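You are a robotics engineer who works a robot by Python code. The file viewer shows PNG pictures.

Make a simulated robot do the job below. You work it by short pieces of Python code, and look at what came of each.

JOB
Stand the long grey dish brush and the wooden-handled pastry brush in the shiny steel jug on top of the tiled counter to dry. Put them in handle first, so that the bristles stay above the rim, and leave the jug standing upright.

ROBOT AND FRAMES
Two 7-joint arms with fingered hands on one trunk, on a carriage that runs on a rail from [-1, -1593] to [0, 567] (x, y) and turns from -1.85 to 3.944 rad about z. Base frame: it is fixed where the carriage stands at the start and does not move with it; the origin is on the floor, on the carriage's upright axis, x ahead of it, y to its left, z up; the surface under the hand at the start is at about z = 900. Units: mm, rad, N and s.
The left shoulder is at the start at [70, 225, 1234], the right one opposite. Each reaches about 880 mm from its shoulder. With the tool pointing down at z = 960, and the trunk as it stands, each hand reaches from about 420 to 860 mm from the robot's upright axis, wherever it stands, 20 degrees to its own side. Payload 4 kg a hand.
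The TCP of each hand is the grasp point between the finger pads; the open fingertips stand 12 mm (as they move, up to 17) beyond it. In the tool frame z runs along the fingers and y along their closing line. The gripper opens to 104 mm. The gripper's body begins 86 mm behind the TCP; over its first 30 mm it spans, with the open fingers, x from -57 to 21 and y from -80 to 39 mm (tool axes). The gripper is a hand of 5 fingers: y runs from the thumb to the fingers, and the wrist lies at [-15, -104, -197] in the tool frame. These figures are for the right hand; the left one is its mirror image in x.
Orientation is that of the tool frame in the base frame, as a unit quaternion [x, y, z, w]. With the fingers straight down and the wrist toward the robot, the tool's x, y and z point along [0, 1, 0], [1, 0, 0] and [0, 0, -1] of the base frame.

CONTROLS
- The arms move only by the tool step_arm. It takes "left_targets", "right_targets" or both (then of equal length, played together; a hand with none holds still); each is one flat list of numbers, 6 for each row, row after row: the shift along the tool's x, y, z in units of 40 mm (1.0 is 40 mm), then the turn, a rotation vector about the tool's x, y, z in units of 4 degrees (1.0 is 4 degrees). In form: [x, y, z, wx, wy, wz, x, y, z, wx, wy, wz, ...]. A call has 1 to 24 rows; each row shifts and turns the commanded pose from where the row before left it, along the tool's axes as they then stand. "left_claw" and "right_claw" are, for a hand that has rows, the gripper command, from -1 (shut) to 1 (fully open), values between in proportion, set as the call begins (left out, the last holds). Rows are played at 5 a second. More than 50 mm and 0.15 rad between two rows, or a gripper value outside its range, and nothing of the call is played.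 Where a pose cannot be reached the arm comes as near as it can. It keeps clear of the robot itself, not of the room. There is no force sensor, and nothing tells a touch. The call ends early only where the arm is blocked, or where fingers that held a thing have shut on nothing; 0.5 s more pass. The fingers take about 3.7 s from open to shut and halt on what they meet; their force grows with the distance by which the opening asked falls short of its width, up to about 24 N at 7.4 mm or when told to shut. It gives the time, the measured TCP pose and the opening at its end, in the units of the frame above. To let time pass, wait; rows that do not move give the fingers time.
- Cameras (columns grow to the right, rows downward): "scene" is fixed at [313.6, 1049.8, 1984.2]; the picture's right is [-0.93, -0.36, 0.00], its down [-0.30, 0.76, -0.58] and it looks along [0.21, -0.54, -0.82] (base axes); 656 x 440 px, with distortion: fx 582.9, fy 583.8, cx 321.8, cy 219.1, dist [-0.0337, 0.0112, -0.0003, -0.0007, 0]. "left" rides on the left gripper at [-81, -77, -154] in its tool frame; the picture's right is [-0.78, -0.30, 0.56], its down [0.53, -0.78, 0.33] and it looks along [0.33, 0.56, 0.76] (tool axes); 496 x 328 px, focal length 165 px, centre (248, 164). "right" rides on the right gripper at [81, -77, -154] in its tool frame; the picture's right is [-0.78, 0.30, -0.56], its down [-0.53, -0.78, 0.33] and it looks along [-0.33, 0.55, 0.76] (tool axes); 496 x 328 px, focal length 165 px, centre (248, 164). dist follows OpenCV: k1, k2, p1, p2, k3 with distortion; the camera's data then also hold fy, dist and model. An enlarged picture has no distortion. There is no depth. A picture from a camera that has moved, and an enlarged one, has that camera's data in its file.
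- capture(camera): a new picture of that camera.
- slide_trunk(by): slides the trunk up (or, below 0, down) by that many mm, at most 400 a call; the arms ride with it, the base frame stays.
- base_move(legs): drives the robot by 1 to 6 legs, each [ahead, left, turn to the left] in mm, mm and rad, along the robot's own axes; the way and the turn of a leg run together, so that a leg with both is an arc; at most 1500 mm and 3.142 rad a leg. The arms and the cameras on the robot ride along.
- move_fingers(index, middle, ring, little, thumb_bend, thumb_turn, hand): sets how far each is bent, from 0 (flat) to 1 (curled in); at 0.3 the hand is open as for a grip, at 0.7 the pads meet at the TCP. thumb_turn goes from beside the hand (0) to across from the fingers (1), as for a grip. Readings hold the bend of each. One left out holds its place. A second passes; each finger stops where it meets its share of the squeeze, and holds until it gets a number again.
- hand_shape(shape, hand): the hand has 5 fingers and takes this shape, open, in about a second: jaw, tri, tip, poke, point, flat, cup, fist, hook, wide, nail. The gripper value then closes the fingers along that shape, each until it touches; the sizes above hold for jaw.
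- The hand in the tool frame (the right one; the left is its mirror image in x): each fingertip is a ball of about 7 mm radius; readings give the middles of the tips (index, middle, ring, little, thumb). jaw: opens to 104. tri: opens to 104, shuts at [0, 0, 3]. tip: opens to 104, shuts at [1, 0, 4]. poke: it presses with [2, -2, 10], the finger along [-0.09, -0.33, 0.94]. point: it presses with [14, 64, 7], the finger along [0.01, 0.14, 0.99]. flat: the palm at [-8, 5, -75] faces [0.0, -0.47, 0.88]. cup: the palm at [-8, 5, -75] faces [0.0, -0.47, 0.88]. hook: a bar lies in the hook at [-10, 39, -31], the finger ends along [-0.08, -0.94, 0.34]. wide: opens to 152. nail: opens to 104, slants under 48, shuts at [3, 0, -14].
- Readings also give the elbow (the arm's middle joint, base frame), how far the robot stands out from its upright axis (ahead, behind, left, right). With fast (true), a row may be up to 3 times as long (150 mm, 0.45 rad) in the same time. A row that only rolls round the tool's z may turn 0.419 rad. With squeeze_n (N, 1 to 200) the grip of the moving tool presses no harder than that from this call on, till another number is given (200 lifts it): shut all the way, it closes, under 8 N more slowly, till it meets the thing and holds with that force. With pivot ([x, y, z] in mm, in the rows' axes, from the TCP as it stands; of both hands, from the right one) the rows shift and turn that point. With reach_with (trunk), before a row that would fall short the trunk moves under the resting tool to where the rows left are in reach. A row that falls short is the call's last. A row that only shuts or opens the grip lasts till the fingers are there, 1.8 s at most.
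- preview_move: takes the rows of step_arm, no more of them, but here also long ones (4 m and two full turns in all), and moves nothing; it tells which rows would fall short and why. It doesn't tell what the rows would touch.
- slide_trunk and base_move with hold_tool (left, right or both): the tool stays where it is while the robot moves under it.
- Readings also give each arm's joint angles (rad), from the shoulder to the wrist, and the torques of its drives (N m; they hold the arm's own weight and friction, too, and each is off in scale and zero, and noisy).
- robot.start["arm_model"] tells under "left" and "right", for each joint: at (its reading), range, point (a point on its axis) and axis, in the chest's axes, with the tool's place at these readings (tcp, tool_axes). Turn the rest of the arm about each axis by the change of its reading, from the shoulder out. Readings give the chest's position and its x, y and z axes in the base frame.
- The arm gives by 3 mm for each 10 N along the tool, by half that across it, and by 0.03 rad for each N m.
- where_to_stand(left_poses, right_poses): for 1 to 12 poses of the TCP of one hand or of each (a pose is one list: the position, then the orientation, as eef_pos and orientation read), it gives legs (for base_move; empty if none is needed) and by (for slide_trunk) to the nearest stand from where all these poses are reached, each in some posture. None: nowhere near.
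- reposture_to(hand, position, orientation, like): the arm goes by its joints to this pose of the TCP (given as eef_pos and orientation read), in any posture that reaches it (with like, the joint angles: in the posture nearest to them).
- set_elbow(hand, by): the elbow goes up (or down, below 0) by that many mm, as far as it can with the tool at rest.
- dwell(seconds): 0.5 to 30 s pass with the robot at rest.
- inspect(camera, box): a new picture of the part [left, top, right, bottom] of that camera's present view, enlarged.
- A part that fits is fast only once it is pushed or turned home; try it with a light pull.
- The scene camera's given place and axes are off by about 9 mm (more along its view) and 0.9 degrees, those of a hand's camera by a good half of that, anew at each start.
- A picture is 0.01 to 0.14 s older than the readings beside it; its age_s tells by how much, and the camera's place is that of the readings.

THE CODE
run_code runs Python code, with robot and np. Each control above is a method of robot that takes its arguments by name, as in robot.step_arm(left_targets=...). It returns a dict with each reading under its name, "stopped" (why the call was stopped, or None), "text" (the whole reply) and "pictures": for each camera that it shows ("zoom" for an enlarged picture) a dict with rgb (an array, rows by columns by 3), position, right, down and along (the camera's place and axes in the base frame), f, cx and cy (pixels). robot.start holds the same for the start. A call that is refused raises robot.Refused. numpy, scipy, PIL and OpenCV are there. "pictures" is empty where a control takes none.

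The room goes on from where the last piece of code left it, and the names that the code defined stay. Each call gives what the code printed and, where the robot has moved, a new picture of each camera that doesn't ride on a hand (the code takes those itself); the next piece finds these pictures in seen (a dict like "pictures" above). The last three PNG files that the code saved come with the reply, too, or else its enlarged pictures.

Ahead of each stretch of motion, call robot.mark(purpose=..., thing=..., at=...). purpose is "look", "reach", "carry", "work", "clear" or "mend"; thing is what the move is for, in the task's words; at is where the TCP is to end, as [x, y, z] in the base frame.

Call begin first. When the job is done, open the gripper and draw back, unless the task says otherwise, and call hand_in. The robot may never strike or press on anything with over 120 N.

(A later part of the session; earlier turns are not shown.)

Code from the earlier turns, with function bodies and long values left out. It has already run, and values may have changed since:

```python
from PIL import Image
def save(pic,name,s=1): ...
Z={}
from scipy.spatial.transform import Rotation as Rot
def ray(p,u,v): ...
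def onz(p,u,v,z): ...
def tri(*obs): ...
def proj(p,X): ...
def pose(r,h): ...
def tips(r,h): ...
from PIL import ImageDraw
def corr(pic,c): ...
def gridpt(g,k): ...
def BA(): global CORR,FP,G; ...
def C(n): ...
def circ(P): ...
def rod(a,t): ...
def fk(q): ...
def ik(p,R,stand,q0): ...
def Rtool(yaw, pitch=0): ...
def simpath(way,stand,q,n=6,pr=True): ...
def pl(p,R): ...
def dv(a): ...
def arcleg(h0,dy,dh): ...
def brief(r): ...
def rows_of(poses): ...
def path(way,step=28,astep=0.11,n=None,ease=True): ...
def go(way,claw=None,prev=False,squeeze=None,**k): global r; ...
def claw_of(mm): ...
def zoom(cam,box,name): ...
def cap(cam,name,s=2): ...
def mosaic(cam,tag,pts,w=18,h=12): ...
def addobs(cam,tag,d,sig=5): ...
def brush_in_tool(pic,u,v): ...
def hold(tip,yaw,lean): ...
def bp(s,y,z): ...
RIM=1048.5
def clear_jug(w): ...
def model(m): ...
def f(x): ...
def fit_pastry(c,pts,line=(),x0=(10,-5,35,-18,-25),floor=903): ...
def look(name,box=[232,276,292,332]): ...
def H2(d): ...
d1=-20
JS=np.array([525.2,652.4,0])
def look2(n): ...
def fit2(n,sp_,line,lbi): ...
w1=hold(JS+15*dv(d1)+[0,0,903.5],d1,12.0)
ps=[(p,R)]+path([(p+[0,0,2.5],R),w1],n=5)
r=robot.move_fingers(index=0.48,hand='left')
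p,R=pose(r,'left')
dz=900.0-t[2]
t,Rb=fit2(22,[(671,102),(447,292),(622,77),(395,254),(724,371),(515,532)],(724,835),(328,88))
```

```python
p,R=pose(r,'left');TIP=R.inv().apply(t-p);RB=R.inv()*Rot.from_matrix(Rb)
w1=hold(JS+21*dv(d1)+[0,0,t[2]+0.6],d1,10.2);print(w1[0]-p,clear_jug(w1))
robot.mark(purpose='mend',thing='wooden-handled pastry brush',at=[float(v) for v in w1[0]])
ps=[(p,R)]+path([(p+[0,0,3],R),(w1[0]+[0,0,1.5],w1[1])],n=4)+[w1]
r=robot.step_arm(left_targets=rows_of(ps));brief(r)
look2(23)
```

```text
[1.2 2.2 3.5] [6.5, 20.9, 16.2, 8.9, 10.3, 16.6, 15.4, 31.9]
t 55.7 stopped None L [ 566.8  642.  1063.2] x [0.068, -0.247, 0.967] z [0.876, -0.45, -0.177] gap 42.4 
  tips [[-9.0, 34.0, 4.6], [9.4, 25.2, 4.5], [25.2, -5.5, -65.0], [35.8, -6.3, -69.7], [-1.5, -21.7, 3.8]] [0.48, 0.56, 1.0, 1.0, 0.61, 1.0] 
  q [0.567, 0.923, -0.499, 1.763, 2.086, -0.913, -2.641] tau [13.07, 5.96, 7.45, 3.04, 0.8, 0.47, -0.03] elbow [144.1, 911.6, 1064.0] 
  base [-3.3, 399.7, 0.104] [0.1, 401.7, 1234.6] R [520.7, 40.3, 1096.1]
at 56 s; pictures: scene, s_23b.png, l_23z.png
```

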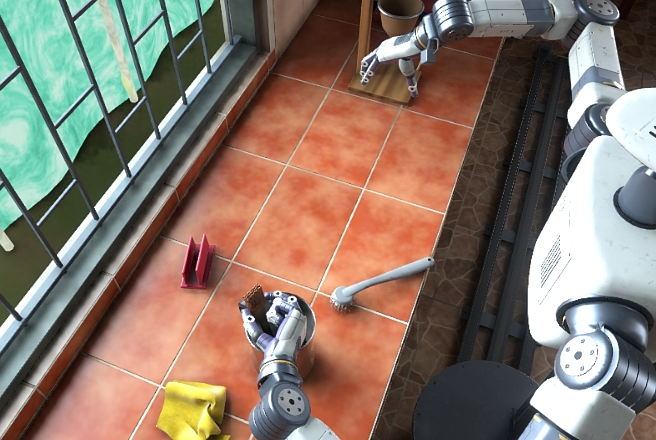

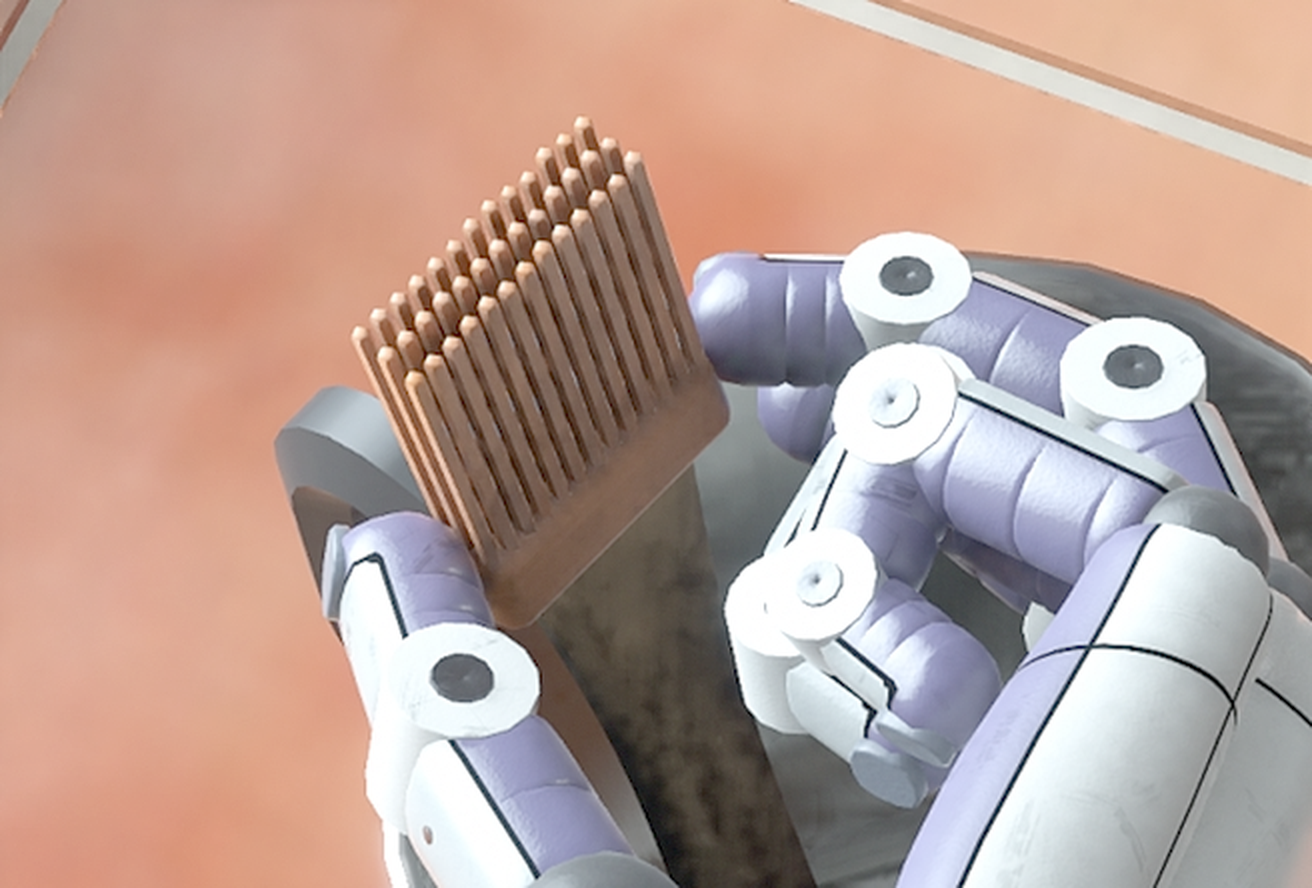

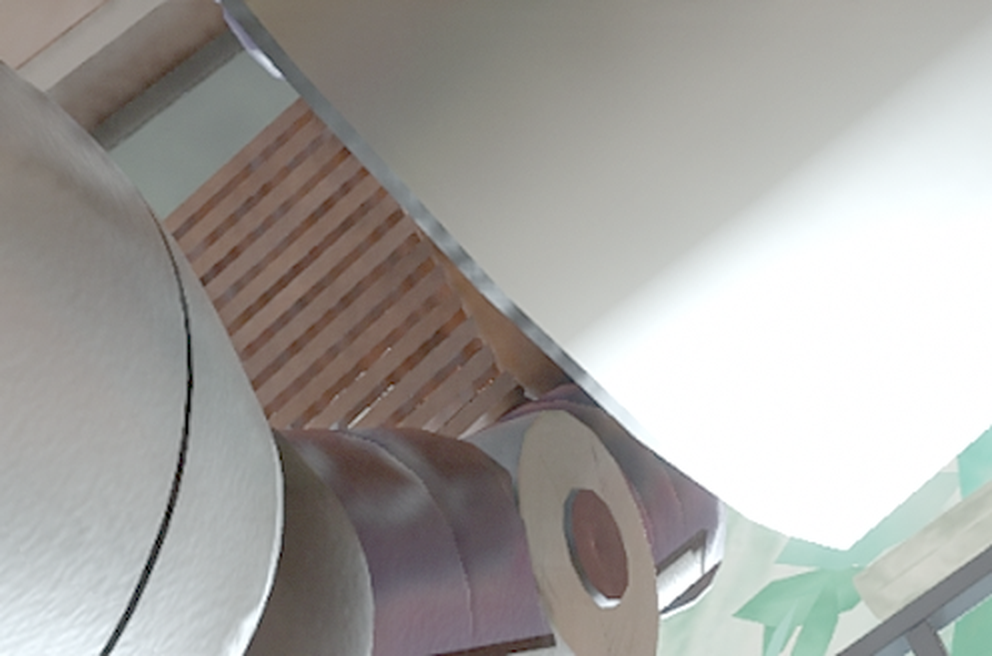

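```python
t,Rb=fit2(23,[(633,159),(415,378),(582,124),(361,334),(701,360),(497,562)],(735,865),(330,80))
p,R=pose(r,'left')
if np.linalg.norm((t-JS-21*dv(d1))[:2])<9:
    robot.mark(purpose='clear',thing='wooden-handled pastry brush',at=[float(v) for v in p])
    r=robot.move_fingers(middle=0.49,thumb_bend=0.52,hand='left');brief(r)
    look2(24)
```

```text
corner [ 563.3  621.4 1068.8] [0.6, 0.6]
tip rel [ 27.9 -16.4] collar rel [ 47.8 -17.4] face -19.2 lean 7.2 res [ 1.7  1.4  1.2 -0.9 -0.8 -1.5  0.2 -0.  -1.8  0.5 -1.6  1.  -1.3] 
 bristle base [ 573.9  634.9 1065.7] tips [ 579.1  634.7 1107.4]
tip z 902.1027441277447
tip rel [ 27.4 -15.6] collar rel [ 47.2 -16.5] face -19.2 lean 7.1 res [ 1.9  1.2  1.1 -0.7 -0.8 -1.7  0.   0.1 -1.7  0.4 -1.7  1.1 -1.2] 
 bristle base [ 573.2  635.9 1067.8] tips [ 578.4  635.7 1109.5]
tips in brush [144.5  27.3  -8.  164.4  23.3  -6.3 165.1 -24.5  -0.7]
at 56 s; pictures: none, as the robot has not moved
```

```python
TIP=R.inv().apply(t-p);RB=R.inv()*Rot.from_matrix(Rb);d1=-26
w1=hold(JS+27*dv(d1)+[0,0,t[2]],d1,8.3);print(w1[0]-p,np.degrees((R.inv()*w1[1]).as_rotvec()),clear_jug(w1))
robot.mark(purpose='mend',thing='wooden-handled pastry brush',at=[float(v) for v in w1[0]])
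go([w1],n=3)
look2(24)
```

```text
[-1.4 -5.  -0.1] [-6.6 -0.4  3.1] [7.0, 21.9, 16.2, 9.1, 9.1, 16.1, 16.1, 34.6]
rows 3 max 2.6 0.063
t 56.7 stopped None L [ 564.9  636.2 1064.3] x [0.05, -0.292, 0.955] z [0.812, -0.544, -0.209] gap 42.4 
  tips [[-9.0, 34.0, 4.6], [9.4, 25.2, 4.5], [25.2, -5.5, -65.0], [35.8, -6.3, -69.7], [-1.5, -21.7, 3.8]] [0.48, 0.56, 1.0, 1.0, 0.61, 1.0] 
  q [0.649, 0.895, -0.539, 1.679, 2.121, -1.068, -2.698] tau [14.33, 5.54, 7.37, 3.09, 1.04, 0.49, -0.01] elbow [163.5, 904.9, 1069.0] 
  base [-3.3, 399.7, 0.104] [0.1, 401.2, 1234.7] R [520.8, 40.3, 1096.0]
at 57 s; pictures: scene, s_24b.png, l_24z.png
```

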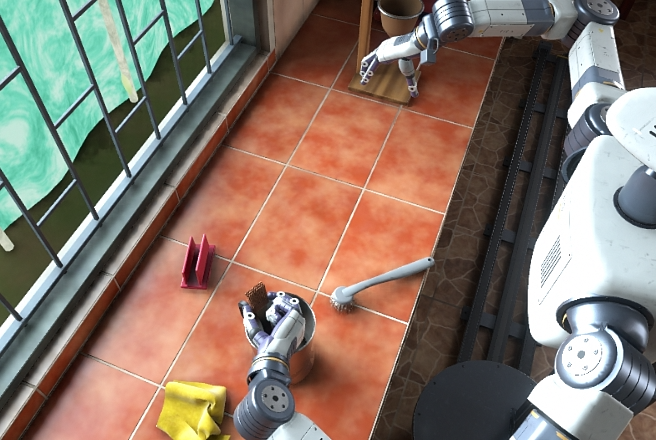

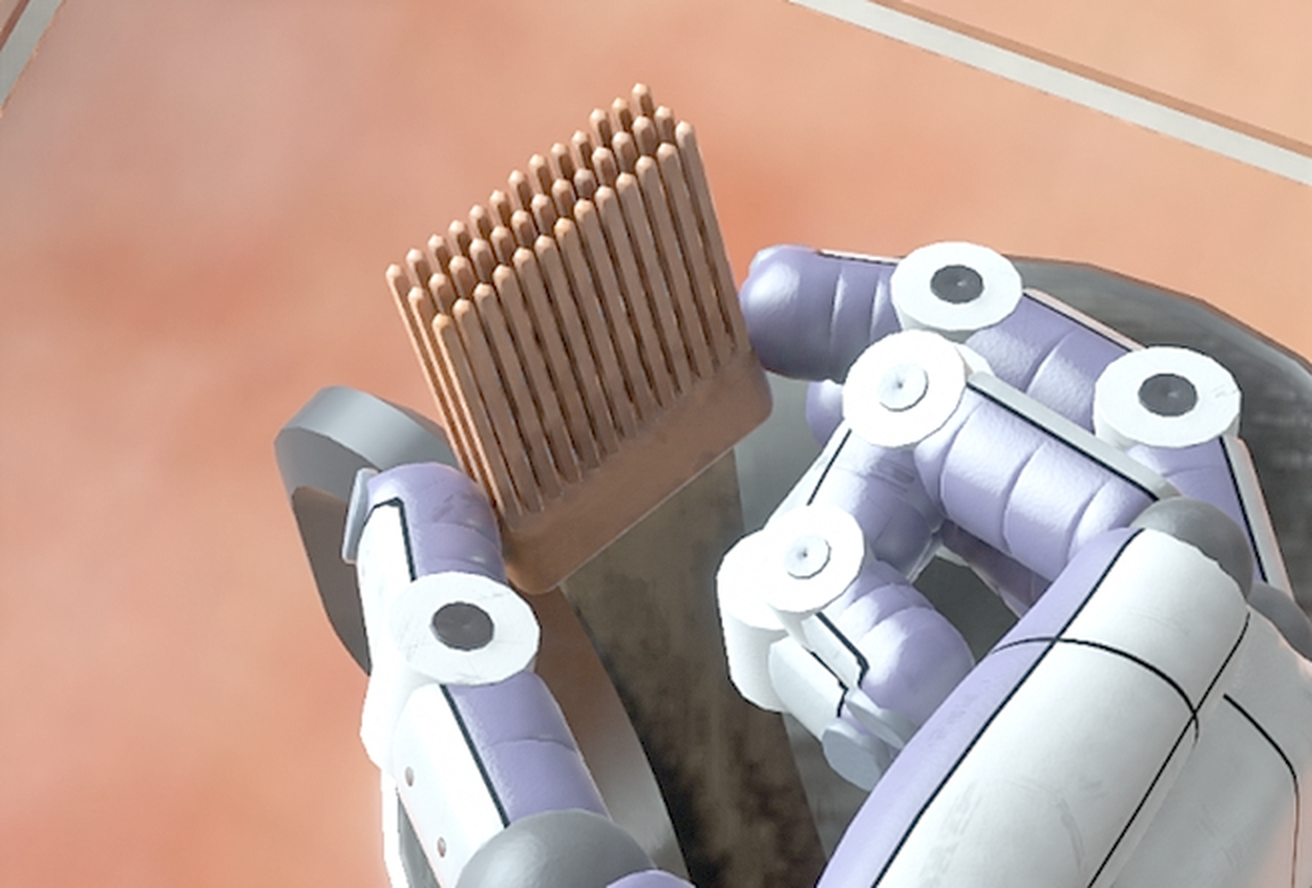

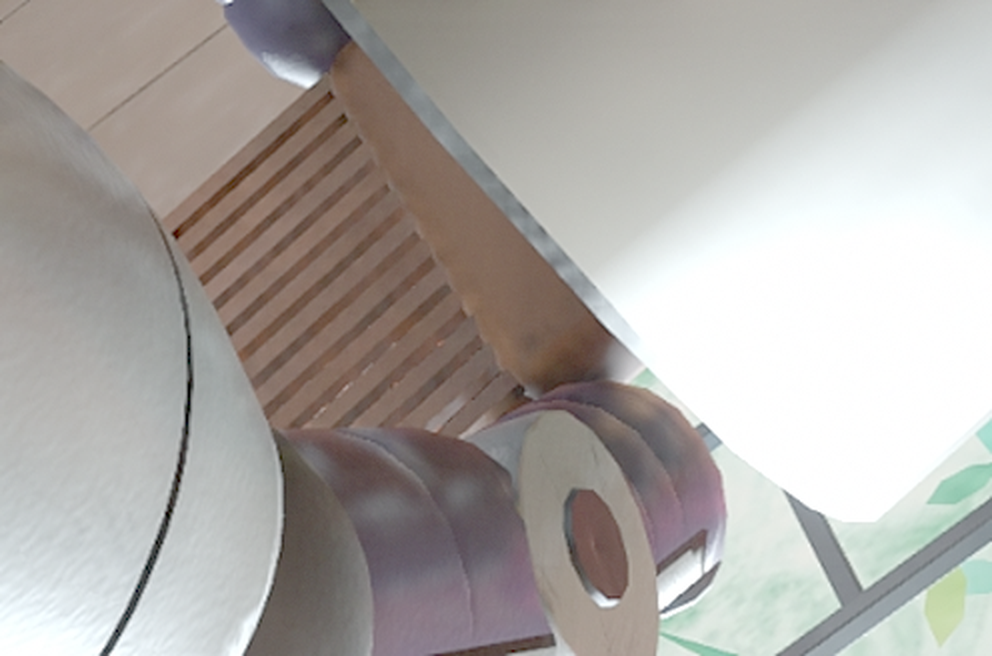

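```python
t,Rb=fit2(24,[(685,129),(442,321),(640,91),(394,272),(745,346),(518,517)],(758,860),(330,82))
p,R=pose(r,'left')
robot.mark(purpose='clear',thing='wooden-handled pastry brush',at=[float(v) for v in p])
r=robot.move_fingers(middle=0.49,thumb_bend=0.52,hand='left');brief(r)
look2(25)
```

```text
corner [ 559.6  617.7 1067.9] [0.7, 0.7]
tip rel [ 24.7 -14.9] collar rel [ 45.7 -22.4] face -26.5 lean 8.0 res [ 1.3  2.   0.5 -1.  -0.5 -1.9  0.4 -0.1 -1.  -0.8 -1.5  2.  -0.9] 
 bristle base [ 571.9  629.7 1065.4] tips [ 577.4  627.7 1107. ]
tip z 901.7418091128741
tip rel [ 24.3 -14.3] collar rel [ 45.2 -21.6] face -26.5 lean 8.0 res [ 1.5  1.9  0.4 -0.8 -0.4 -2.1  0.3 -0.  -0.9 -0.8 -1.6  2.2 -0.8] 
 bristle base [ 571.3  630.5 1067.1] tips [ 576.8  628.6 1108.7]
tips in brush [145.6  28.6  -8.3 165.6  24.8  -6.4 166.7 -23.   -1.2]
t 57.8 stopped None L [ 565.   636.2 1064.6] x [0.05, -0.292, 0.955] z [0.812, -0.544, -0.209] gap 52.5 
  tips [[-5.9, 35.1, 4.6], [11.0, 33.4, 3.8], [25.2, -5.5, -65.0], [35.8, -6.3, -69.7], [1.4, -32.7, 3.6]] [0.48, 0.49, 1.0, 1.0, 0.52, 1.0] 
  q [0.651, 0.895, -0.539, 1.679, 2.121, -1.068, -2.697] tau [13.34, 6.52, 7.3, 3.17, 0.84, 0.43, 0.03] elbow [163.5, 904.9, 1069.0] 
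  base [-3.3, 399.7, 0.104] [-0.0, 401.3, 1234.7] R [520.6, 40.2, 1096.1]
at 58 s; pictures: scene, s_25b.png, l_25z.png
```

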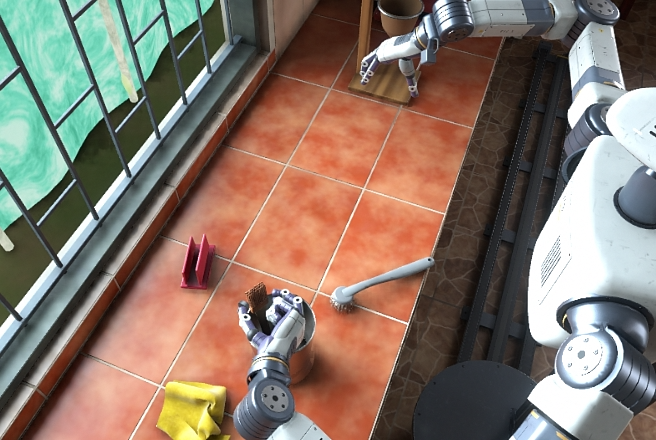

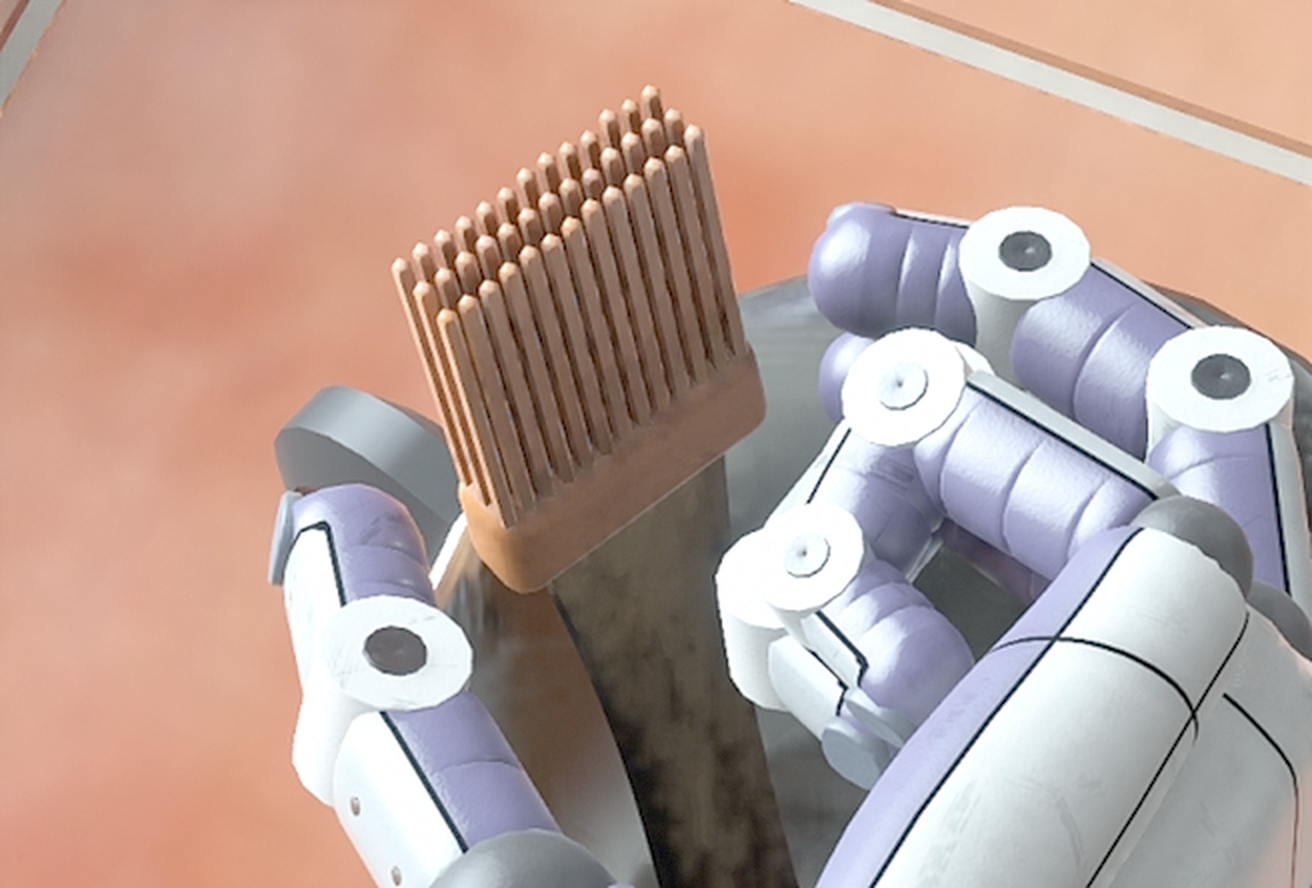

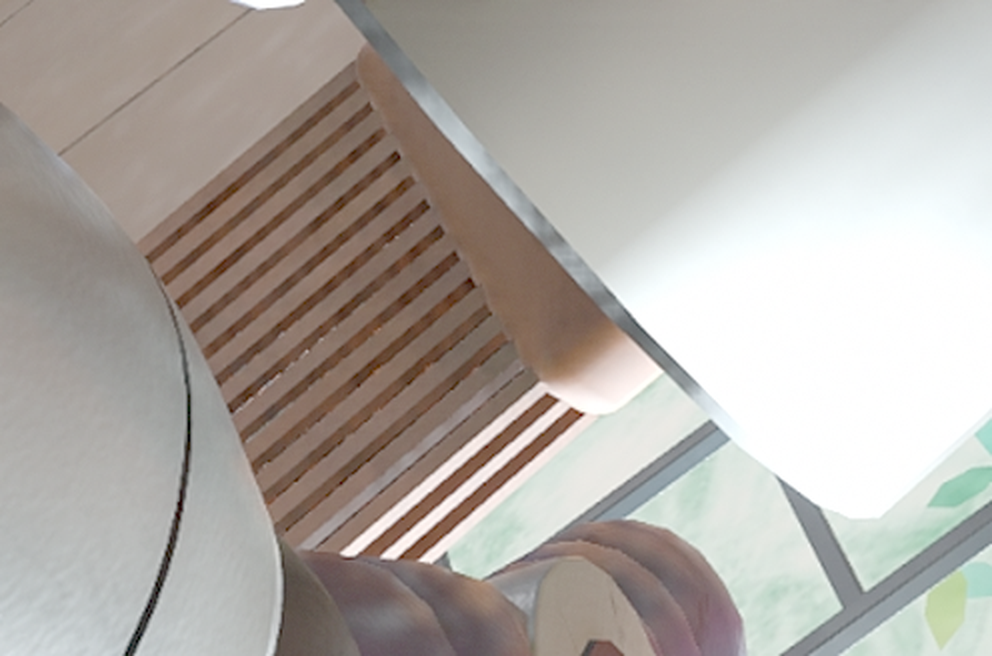

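```python
tP,RP=fit2(25,[(694,133),(448,316),(652,94),(400,265),(742,353),(511,522)],(724,870),(360,66))
zoom('scene',[320,240,445,324],'s_dish2')
print('image diff',np.abs(Z['s_dish2']['rgb'].astype(float)-Z['s_dish']['rgb']).mean())
sd,ld,ld1=C('s_dish'),C('l_dish'),C('l_dish1')
print('hole',tri((sd,574,105),(ld,435,217),(ld1,436,54)))
print('head',tri((sd,120,286),(ld,63,118),(ld1,80,255)))
cl=np.array([(62,119),(100,126.5),(150,140),(200,155),(250,169),(300,183),(350,195),(400,208),(440,219)],float)
CL=[]
for u,v in [(160,270),(190,255),(220,241),(255,227),(290,215),(360,191),(430,168),(500,143),(560,121)]:
    best=None
    for uu in np.arange(62,445,.5):
        X,e=tri((sd,u,v),(ld,uu,np.interp(uu,cl[:,0],cl[:,1])))
        o,d=ray(sd,u,v);e=np.linalg.norm(np.cross(X-o,d))
        if best is None or e<best[0]:best=(e,uu,X)
    CL.append(best[2]);print(best[2],proj(ld1,best[2]))
CL=np.array(CL)
W=Image.new('RGB',(992,656*2))
for i,(n,s) in enumerate((('l_dish1',2),('l_11f',2))):
    im=Image.fromarray(Z[n]['rgb']).resize((992,656),Image.LANCZOS);dr=ImageDraw.Draw(im)
    for X in CL:
        u,v=2*proj(C(n),X);dr.ellipse([u-2,v-2,u+2,v+2],fill='red')
    W.paste(im,(0,656*i))
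W.crop((0,0,992,900)).save('dishcl.png')
```

```text
corner [ 560.2  617.5 1065.7] [0.8, 0.8]
tip rel [28.9 -9.1] collar rel [ 46.1 -21.3] face -27.3 lean 7.6 res [ 1.7  1.8  0.6 -0.9 -1.3 -2.   0.7  0.5 -1.1  0.5 -1.5  0.4 -0.9] 
 bristle base [ 572.   630.6 1065.6] tips [ 576.5  627.4 1107.2]
tip z 899.9028366463899
tip rel [28.9 -9.2] collar rel [ 46.1 -21.4] face -27.3 lean 7.6 res [ 1.7  1.8  0.6 -0.9 -1.3 -2.   0.7  0.5 -1.1  0.5 -1.4  0.4 -0.9] 
 bristle base [ 572.   630.5 1065.5] tips [ 576.5  627.3 1107.1]
tips in brush [151.5  31.4  -8.9 168.4  33.4  -8.6 172.9 -32.8  -0.8]
image diff 3.584377059986816
hole (array([317.4, 331.7, 912.8]), [0.2, 0.3, 0.3])
head (array([459.1, 489.5, 929.8]), [0.8, 0.6, 0.5])
[447.7 477.2 930.5] [104.6 241.3]
[439.  466.5 930.4] [124.3 228.9]
[430.  456.8 931.4] [145.1 218.6]
[419.4 445.1 930.2] [170.1 204.8]
[408.5 433.3 927.7] [196.1 190.6]
[386.3 409.5 922.6] [250.3 161.1]
[363.7 384.3 915.3] [306.4 128.1]
[340.8 357.2 907.2] [363.8  90.8]
[320.7 334.5 902.4] [416.8  59.7]
at 58 s; pictures: s_dish2.png, dishcl.png
```

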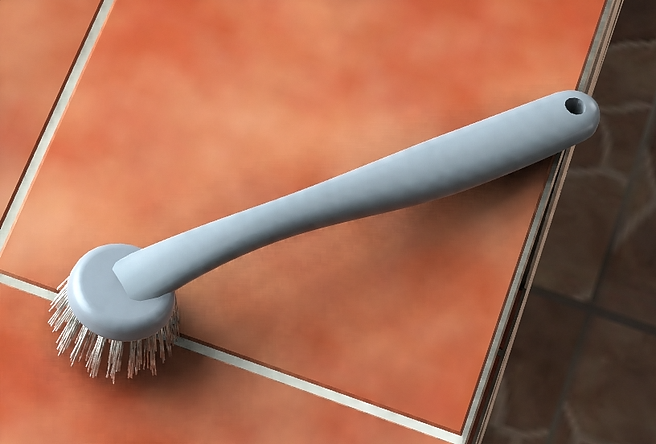

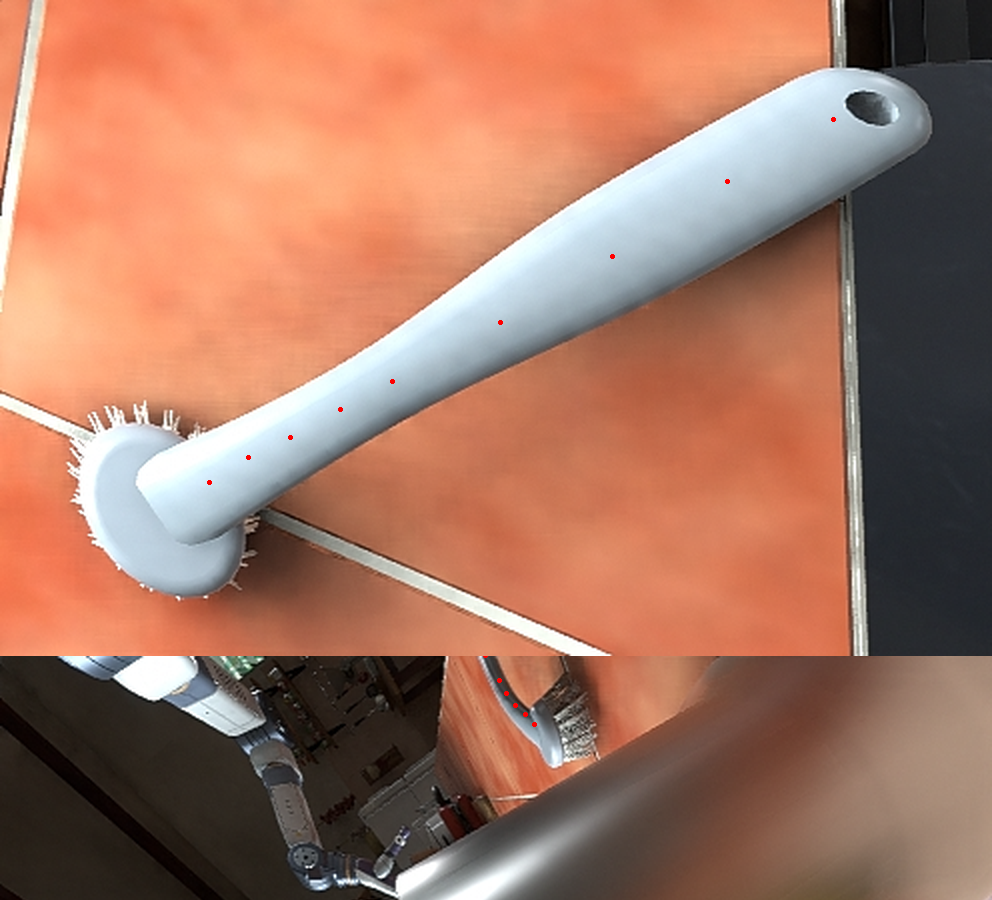

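```python
BODY=[((-9,33,4),(-9,40,-14),8),((-9,40,-14),(-10,46,-40),9),((-10,46,-40),(-10,24,-80),10),((9,33,4),(9,48,-38),9),((9,48,-38),(9,26,-80),10),((-10,20,-85),(-2,-30,-120),14),((45,20,-44),(45,20,-85),12),((25,20,-32),(25,-5,-40),10),((44,20,-85),(35,-30,-120),14),
((0,-33,3),(0,-35,-20),10),((0,-35,-20),(0,-38,-48),11),((0,-36,-55),(0,-30,-90),19),((15,-50,-125),(15,-75,-160),38),((15,-104,-197),(15,-104,-198),60),((-81,-77,-154),(-85,-85,-170),28),((-81,-85,-170),(-20,-80,-165),14)]
def body_pts(w,caps=BODY):
    p,R=w;return np.vstack([np.c_[p+R.apply(np.linspace(a,b,7)),np.full(7,rad),np.full(7,i)] for i,(a,b,rad) in enumerate(caps)])
def d_jug(B):
    rr=np.linalg.norm(B[:,:2]-JS[:2],axis=1);return np.hypot(np.maximum(rr-62,0),np.maximum(B[:,2]-RIM,0))-B[:,3]
def d_pastry(B):
    L=(B[:,:3]-tP)@RP;return np.linalg.norm(np.maximum(np.abs(L-[180,0,0])-[30,18,6],0),axis=1)-B[:,3]
def check(ps,q=None,caps=BODY):
    q=np.array(r['left_joint angles']) if q is None else q
    for w in ps:
        B=body_pts(w,caps);q,e,P=ik(w[0],w[1],(401,0.104,1234.6),q);F=np.c_[np.linspace(P[3],P[5],8),np.full(8,55),np.full(8,99)]
        dj,dp=d_jug(B),d_pastry(B)
        print(w[0].round(),'jug %.0f(%d) pastry %.0f(%d) low %.0f arm %.0f'%(dj.min(),B[dj.argmin(),4],dp.min(),B[dp.argmin(),4],(B[:,2]-B[:,3]).min(),d_jug(F).min()),'err %.1f'%e,q.round(1).tolist(),P[3].round())
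    return q
p,R=pose(r,'left');NECK=np.array([430.,456.9,932.5]);DY=48
Rg=Rtool(DY,-5);pg=NECK-Rg.apply([0,0,3.0])
way=[(p-24*dv(d1)+[0,0,24],R),([480,645,1140],Rtool(-18,62)),([425,535,1110],Rtool(22,28)),(pg+Rg.apply([0,0,-62]),Rg)]
ps=go(way,prev=True,step=26,astep=0.115);q=check(ps)
```

```text
rows 21 max 25.7 0.15
every row is in reach
left fingertips at the last pose, as now bent (base frame): [[456.0, 433.0, 993.0], [467.0, 446.0, 991.0], [451.0, 487.0, 1059.0], [458.0, 496.0, 1063.0], [411.0, 483.0, 993.0]]
[ 565.  636. 1065.] jug -8(0) pastry 3(0) low 1008 arm 95 err 0.0 [0.6, 0.8, -0.4, 1.7, 2.0, -1.1, -2.7] [ 167.  892. 1051.]
[ 556.  642. 1075.] jug 2(0) pastry 8(9) low 1018 arm 108 err 0.0 [0.6, 0.8, -0.3, 1.7, 2.0, -1.2, -2.6] [ 162.  888. 1042.]
[ 540.  647. 1092.] jug 19(0) pastry 20(9) low 1035 arm 127 err 0.0 [0.5, 0.8, -0.2, 1.8, 2.0, -1.2, -2.5] [ 154.  887. 1037.]
[ 523.  647. 1108.] jug 36(0) pastry 34(9) low 1054 arm 145 err 0.0 [0.5, 0.8, -0.2, 1.9, 1.9, -1.2, -2.4] [ 145.  891. 1036.]
[ 507.  646. 1123.] jug 54(0) pastry 53(9) low 1075 arm 165 err 0.0 [0.5, 0.9, -0.1, 2.0, 1.9, -1.2, -2.2] [ 134.  900. 1043.]
[ 493.  646. 1135.] jug 67(0) pastry 71(9) low 1096 arm 185 err 0.0 [0.4, 0.9, -0.1, 2.1, 1.8, -1.1, -1.9] [ 125.  910. 1055.]
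[ 481.  645. 1140.] jug 74(0) pastry 84(3) low 1112 arm 200 err 0.0 [0.4, 1.0, -0.1, 2.2, 1.8, -1.1, -1.7] [ 118.  920. 1067.]
[ 471.  642. 1139.] jug 75(0) pastry 90(3) low 1122 arm 208 err 0.0 [0.5, 1.0, -0.1, 2.2, 1.7, -1.1, -1.5] [ 114.  927. 1079.]
[ 461.  632. 1138.] jug 76(9) pastry 96(3) low 1121 arm 215 err 0.0 [0.5, 1.0, -0.2, 2.3, 1.6, -1.1, -1.3] [ 118.  932. 1089.]
[ 452.  619. 1135.] jug 74(9) pastry 103(3) low 1119 arm 220 err 0.0 [0.6, 1.0, -0.3, 2.4, 1.4, -1.1, -1.0] [ 132.  931. 1095.]
[ 443.  603. 1132.] jug 73(9) pastry 111(3) low 1115 arm 224 err 0.0 [0.7, 1.0, -0.4, 2.4, 1.3, -1.2, -0.8] [ 157.  924. 1099.]
[ 436.  585. 1127.] jug 74(9) pastry 121(3) low 1111 arm 224 err 0.0 [0.8, 0.9, -0.5, 2.4, 1.2, -1.3, -0.5] [ 187.  914. 1105.]
[ 430.  567. 1122.] jug 78(9) pastry 130(9) low 1106 arm 217 err 0.0 [1.0, 0.9, -0.7, 2.5, 1.1, -1.4, -0.3] [ 217.  902. 1116.]
[ 426.  550. 1116.] jug 83(9) pastry 139(9) low 1100 arm 210 err 0.0 [1.1, 0.8, -0.8, 2.4, 1.1, -1.4, -0.2] [ 241.  891. 1131.]
[ 425.  536. 1110.] jug 88(9) pastry 145(6) low 1095 arm 203 err 0.0 [1.2, 0.8, -0.9, 2.4, 1.1, -1.5, -0.0] [ 258.  884. 1146.]
[ 425.  523. 1102.] jug 92(9) pastry 143(6) low 1087 arm 197 err 0.0 [1.2, 0.8, -1.0, 2.4, 1.1, -1.4, 0.1] [ 268.  879. 1158.]
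[ 425.  511. 1089.] jug 96(9) pastry 140(6) low 1074 arm 189 err 0.0 [1.3, 0.7, -1.1, 2.3, 1.1, -1.4, 0.2] [ 275.  874. 1164.]
[ 426.  499. 1072.] jug 101(9) pastry 138(6) low 1059 arm 177 err 0.0 [1.3, 0.7, -1.1, 2.3, 1.1, -1.4, 0.3] [ 280.  869. 1164.]
[ 427.  488. 1053.] jug 106(6) pastry 139(6) low 1039 arm 163 err 0.0 [1.3, 0.7, -1.2, 2.3, 1.1, -1.3, 0.4] [ 283.  865. 1160.]
[ 429.  477. 1031.] jug 100(6) pastry 140(6) low 1018 arm 145 err 0.0 [1.2, 0.7, -1.2, 2.2, 1.1, -1.3, 0.5] [ 284.  861. 1150.]
[ 432.  466. 1008.] jug 99(6) pastry 138(8) low 995 arm 124 err 0.0 [1.2, 0.7, -1.3, 2.2, 1.0, -1.2, 0.6] [ 283.  857. 1138.]
[434. 461. 997.] jug 98(12) pastry 137(8) low 983 arm 115 err 0.0 [1.2, 0.7, -1.3, 2.2, 1.0, -1.2, 0.6] [ 283.  855. 1133.]
at 58 s; pictures: scene
```

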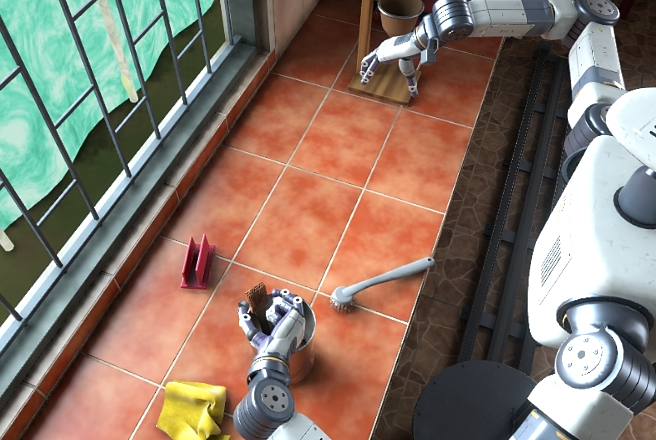

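```python
way=[(p-24*dv(d1)+[0,0,24],R),(np.array([490,638,1118]),Rtool(-20,63)),([435,545,1085],Rtool(20,28)),(pg+Rg.apply([0,0,-45]),Rg)]
ps=path([pose(r,'left')]+way,step=26,astep=0.115,n=24)
print(min(d_jug(body_pts(w)).min() for w in ps[3:]),min(d_pastry(body_pts(w)).min() for w in ps[1:]))
robot.mark(purpose='reach',thing='long grey dish brush',at=[float(v) for v in pg])
go(way,claw=claw_of(52),step=26,astep=0.115,n=24)
cap('left','l_30',2);zoom('scene',[225,240,445,388],'s_30')
```

```text
26.274893233781313 7.661211495379629
rows 24 max 21.4 0.127
t 63.0 stopped None L [435.  461.5 979.3] x [0.668, 0.74, -0.085] z [-0.054, -0.066, -0.996] gap 51.5 
  tips [[-9.0, 33.2, 4.3], [9.6, 33.1, 4.6], [24.8, -6.8, -54.4], [36.2, -8.6, -62.2], [1.6, -33.8, 2.6]] [0.5, 0.5, 0.95, 0.96, 0.51, 1.0] 
  q [0.846, 0.562, -0.969, 2.164, 0.902, -1.391, 0.473] tau [13.93, 0.3, 6.49, 2.56, -0.21, 0.52, -0.03] elbow [256.2, 822.3, 1047.2] 
  base [-3.3, 399.7, 0.104] [-0.2, 400.5, 1233.9] R [520.6, 40.3, 1096.2]
at 63 s; pictures: scene, l_30.png, s_30.png
```

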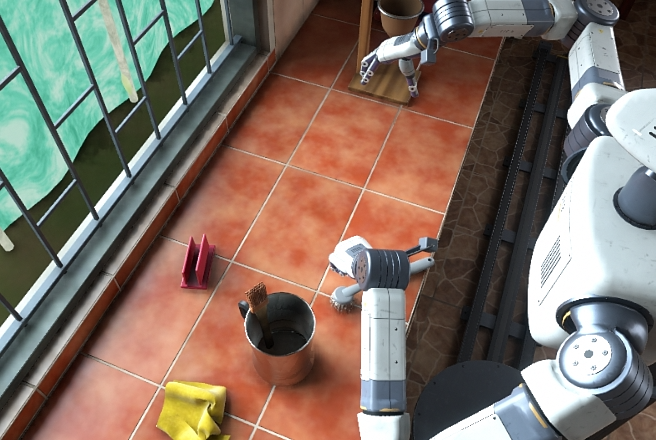

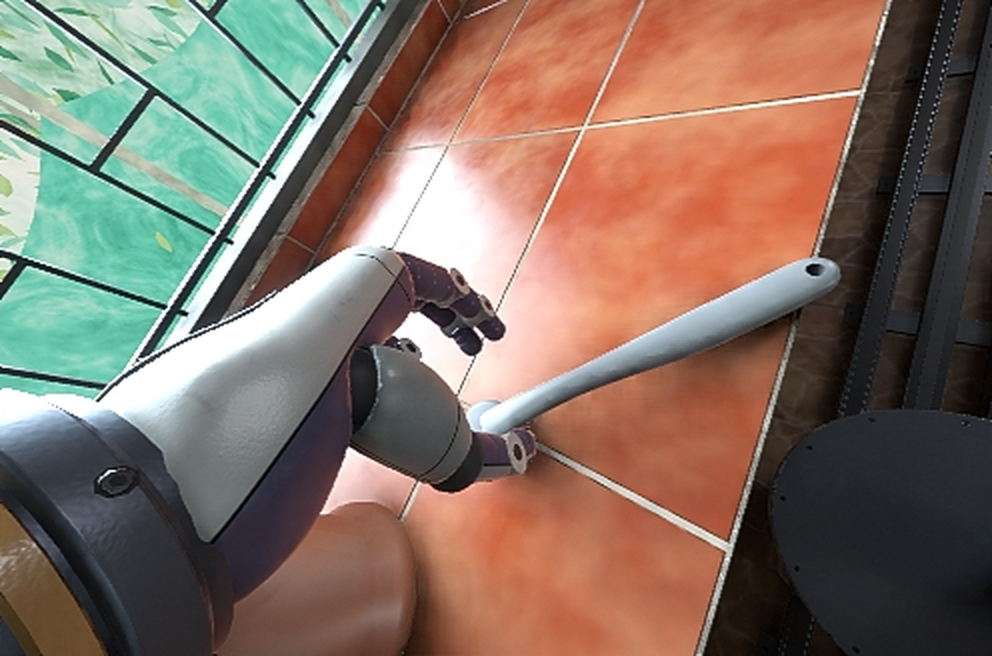

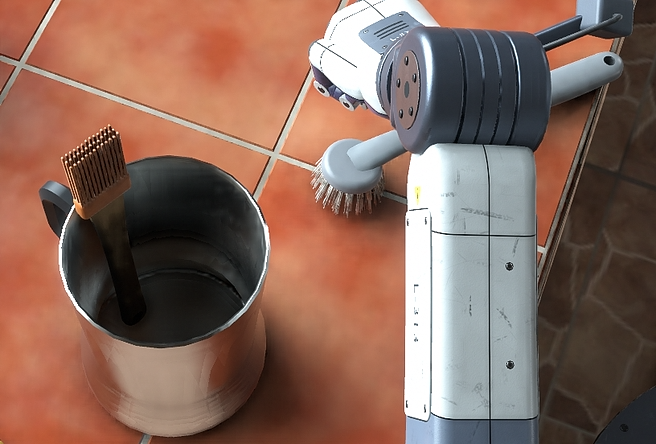

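```python
zoom('scene',[215,275,345,392],'s_31');zoom('left',[225,120,425,252],'l_31')
c=C('s_31');im=Image.fromarray(Z['s_31']['rgb']).point(lambda v:int(255*(v/255)**.55)).resize((1312,888),Image.LANCZOS);dr=ImageDraw.Draw(im)
for rr,z,col in[(61.8,1048,'red'),(60.5,902,'yellow')]:
    for a in np.linspace(0,2*np.pi,90):
        u,v=2*proj(c,[JS[0]+rr*np.cos(a),JS[1]+rr*np.sin(a),z]);dr.ellipse([u-1,v-1,u+1,v+1],fill=col)
u,v=2*proj(c,tP);dr.ellipse([u-3,v-3,u+3,v+3],fill='cyan');im.save('s_31.png')
im=Image.fromarray(Z['l_31']['rgb']).resize((1240,820),Image.LANCZOS);dr=ImageDraw.Draw(im)
for X in list(CL)+[FP['dh']]:
    u,v=2.5*proj(C('l_31'),X);dr.ellipse([u-2,v-2,u+2,v+2],fill='red');print(round(u),round(v))
im.save('l_31.png')
```

```text
174 558
226 527
278 499
346 466
420 434
574 367
743 294
921 212
1081 138
1124 98
at 63 s; pictures: s_31.png, l_31.png
```

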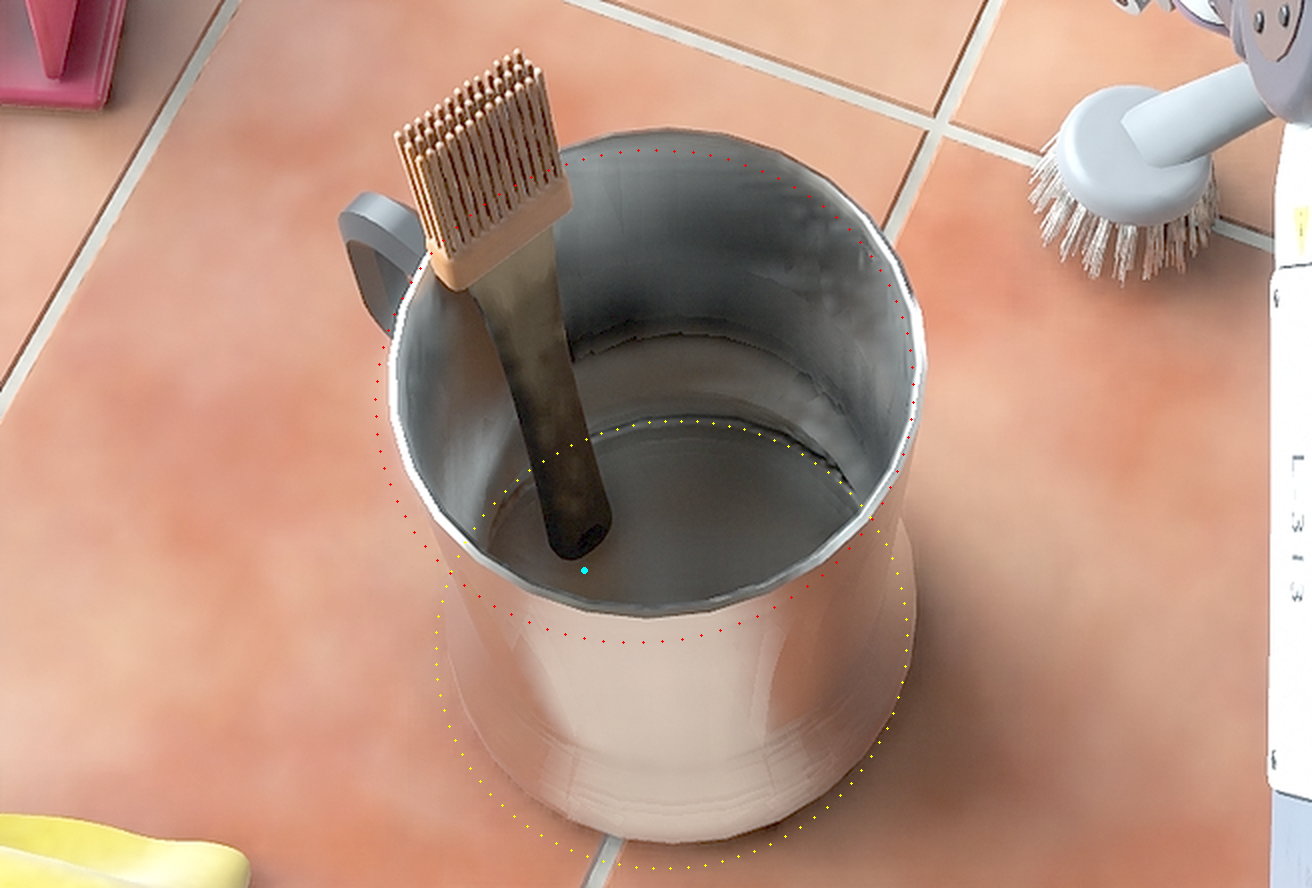

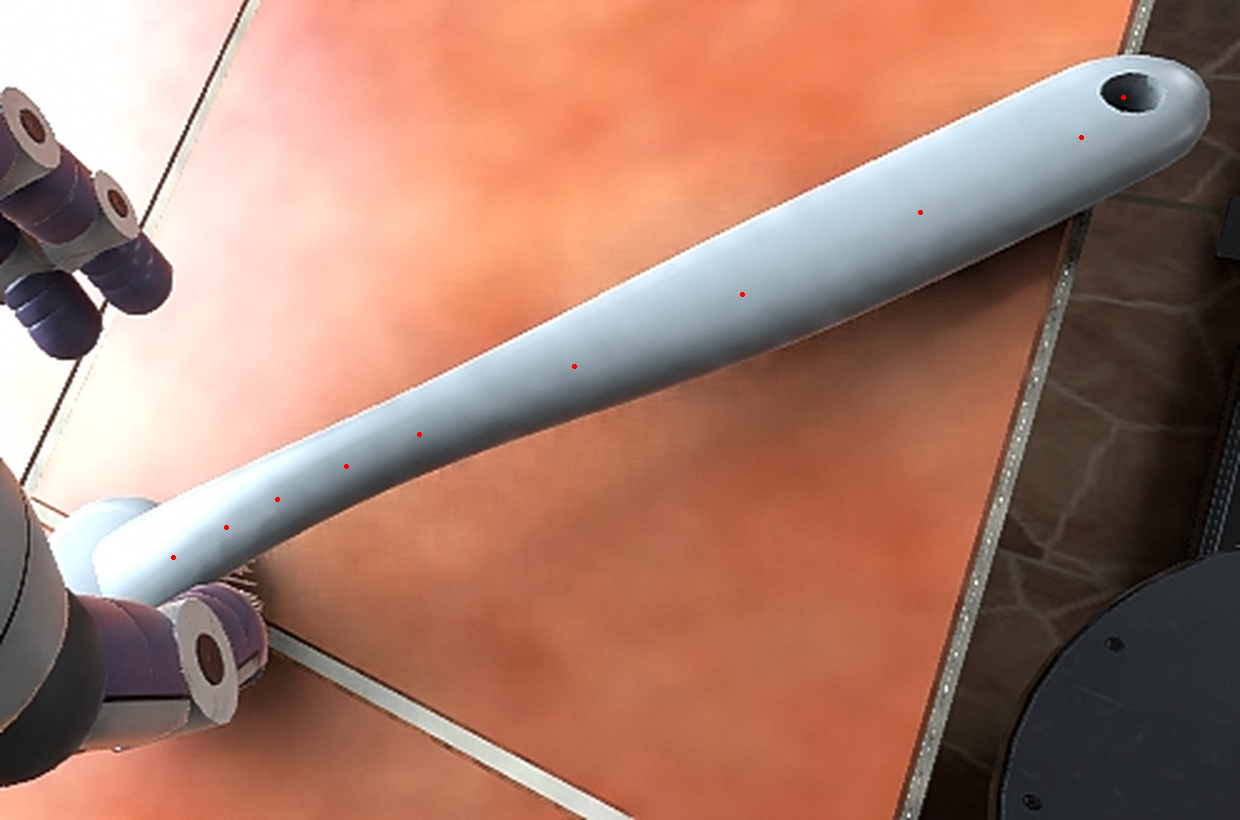

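```python
rim2=[(388,385),(395,325),(600,137),(660,127),(720,132),(785,152),(845,193),(895,248),(920,305),(927,360),(915,438),(885,503),(835,558),(770,596),(700,614),(645,618),(580,610),(510,582),(455,541),(420,495),(397,445)]
c_,r_,e_=circ([onz(C('s_31'),u/2,v/2,1048) for u,v in rim2]);print(c_,r_,e_);JS=np.r_[c_,0];J3=JS.copy()
NECK=np.array([429.8,456.7,932.0]);pg=NECK-Rg.apply([0,0,3.0])
robot.mark(purpose='reach',thing='long grey dish brush',at=[float(v) for v in pg])
go([(pg,Rg)],claw=claw_of(40),step=12)
cap('left','l_32f',1.5);zoom('left',[215,140,315,250],'l_32')
print([proj(C('l_32'),X) for X in CL[:5]])
```

```text
[524.6 645.9] 62.1599030570065 0.32858350990628965
rows 5 max 11.2 0.001
t 64.4 stopped None L [430.1 455.7 934. ] x [0.668, 0.74, -0.085] z [-0.054, -0.066, -0.996] gap 38.4 
  tips [[-9.4, 26.6, 3.3], [7.9, 26.9, 4.5], [24.8, -6.8, -54.4], [36.5, -8.5, -60.6], [-0.7, -28.9, 2.9]] [0.55, 0.55, 0.95, 0.96, 0.55, 1.0] 
  q [0.761, 0.567, -1.021, 2.138, 0.806, -1.307, 0.452] tau [12.77, 0.09, 6.04, 3.55, -0.37, 0.72, -0.06] elbow [238.9, 824.1, 1024.7] 
  base [-3.3, 399.7, 0.104] [-0.2, 400.5, 1233.9] R [520.6, 40.2, 1096.1]
[array([144.6, 196.5]), array([173.4, 178.7]), array([201.5, 162.2]), array([239.7, 142.8]), array([281.3, 123.9])]
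at 64 s; pictures: scene, l_32f.png, l_32.png
```

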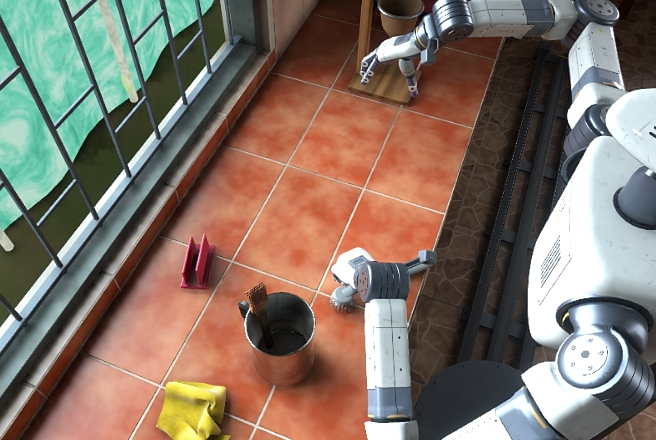

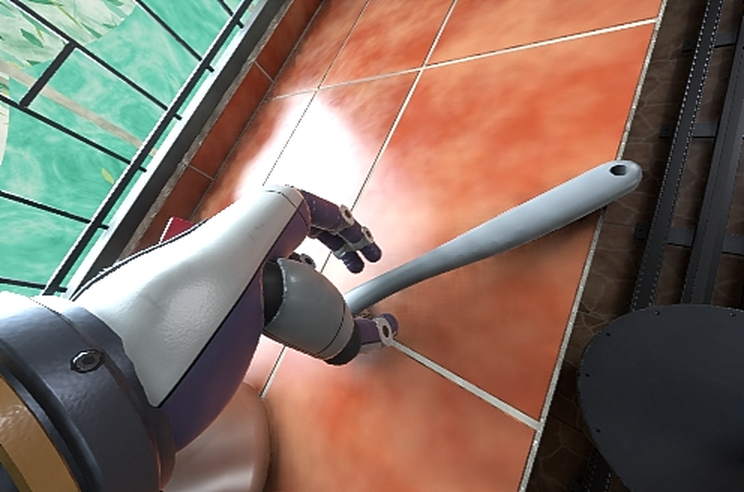

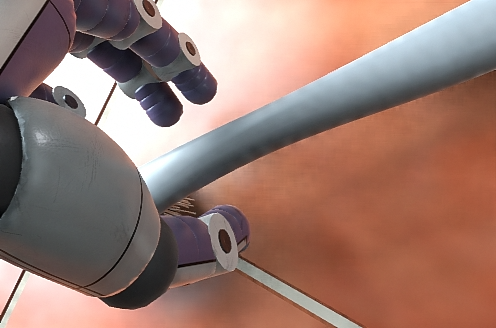

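```python
r=robot.step_arm(left_targets=[0]*6,left_claw=-1,squeeze_n=14);brief(r)
Gp=pose(r,'left');cap('left','l_33f',1.5)
if 8<r['left_finger_gap']<24:
    p,R=Gp
    robot.mark(purpose='carry',thing='long grey dish brush',at=[528,700,1080])
    go([(p+[0,1,25],R),(p+[8,14,85],Rtool(50,5))],step=18)
    cap('left','l_34f',1.5);zoom('scene',[320,205,470,320],'s_34')
```

```text
t 66.4 stopped None L [430.2 455.8 934. ] x [0.668, 0.74, -0.085] z [-0.054, -0.066, -0.996] gap 9.2 
  tips [[-8.7, 10.7, 5.2], [9.3, 11.2, 4.0], [25.0, -6.2, -59.3], [35.5, -7.6, -65.2], [-0.2, -14.7, 3.3]] [0.66, 0.66, 0.98, 0.99, 0.64, 1.0] 
  q [0.761, 0.567, -1.021, 2.138, 0.805, -1.307, 0.452] tau [13.23, 0.83, 6.46, 3.99, -0.26, 0.67, -0.05] elbow [237.7, 822.2, 1026.3] 
  base [-3.3, 399.7, 0.104] [-0.1, 400.5, 1233.9] R [520.7, 40.2, 1096.1]
rows 6 max 17.7 0.07
t 68.1 stopped None L [ 436.9  469.7 1020.8] x [0.638, 0.765, 0.087] z [0.051, 0.07, -0.996] gap 8.6 
  tips [[-8.2, 10.5, 4.5], [9.3, 11.2, 4.0], [25.7, -4.7, -65.4], [36.7, -6.1, -70.8], [1.0, -16.0, 3.0]] [0.67, 0.67, 1.0, 1.0, 0.65, 1.0] 
  q [0.972, 0.513, -0.993, 2.236, 0.831, -1.588, 0.546] tau [15.18, 0.52, 6.84, 2.26, -0.46, 0.48, -0.04] elbow [285.3, 810.4, 1070.5] 
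  base [-3.3, 399.7, 0.104] [-0.1, 400.5, 1233.9] R [520.7, 40.3, 1096.1]
at 68 s; pictures: scene, l_33f.png, l_34f.png, s_34.png
```

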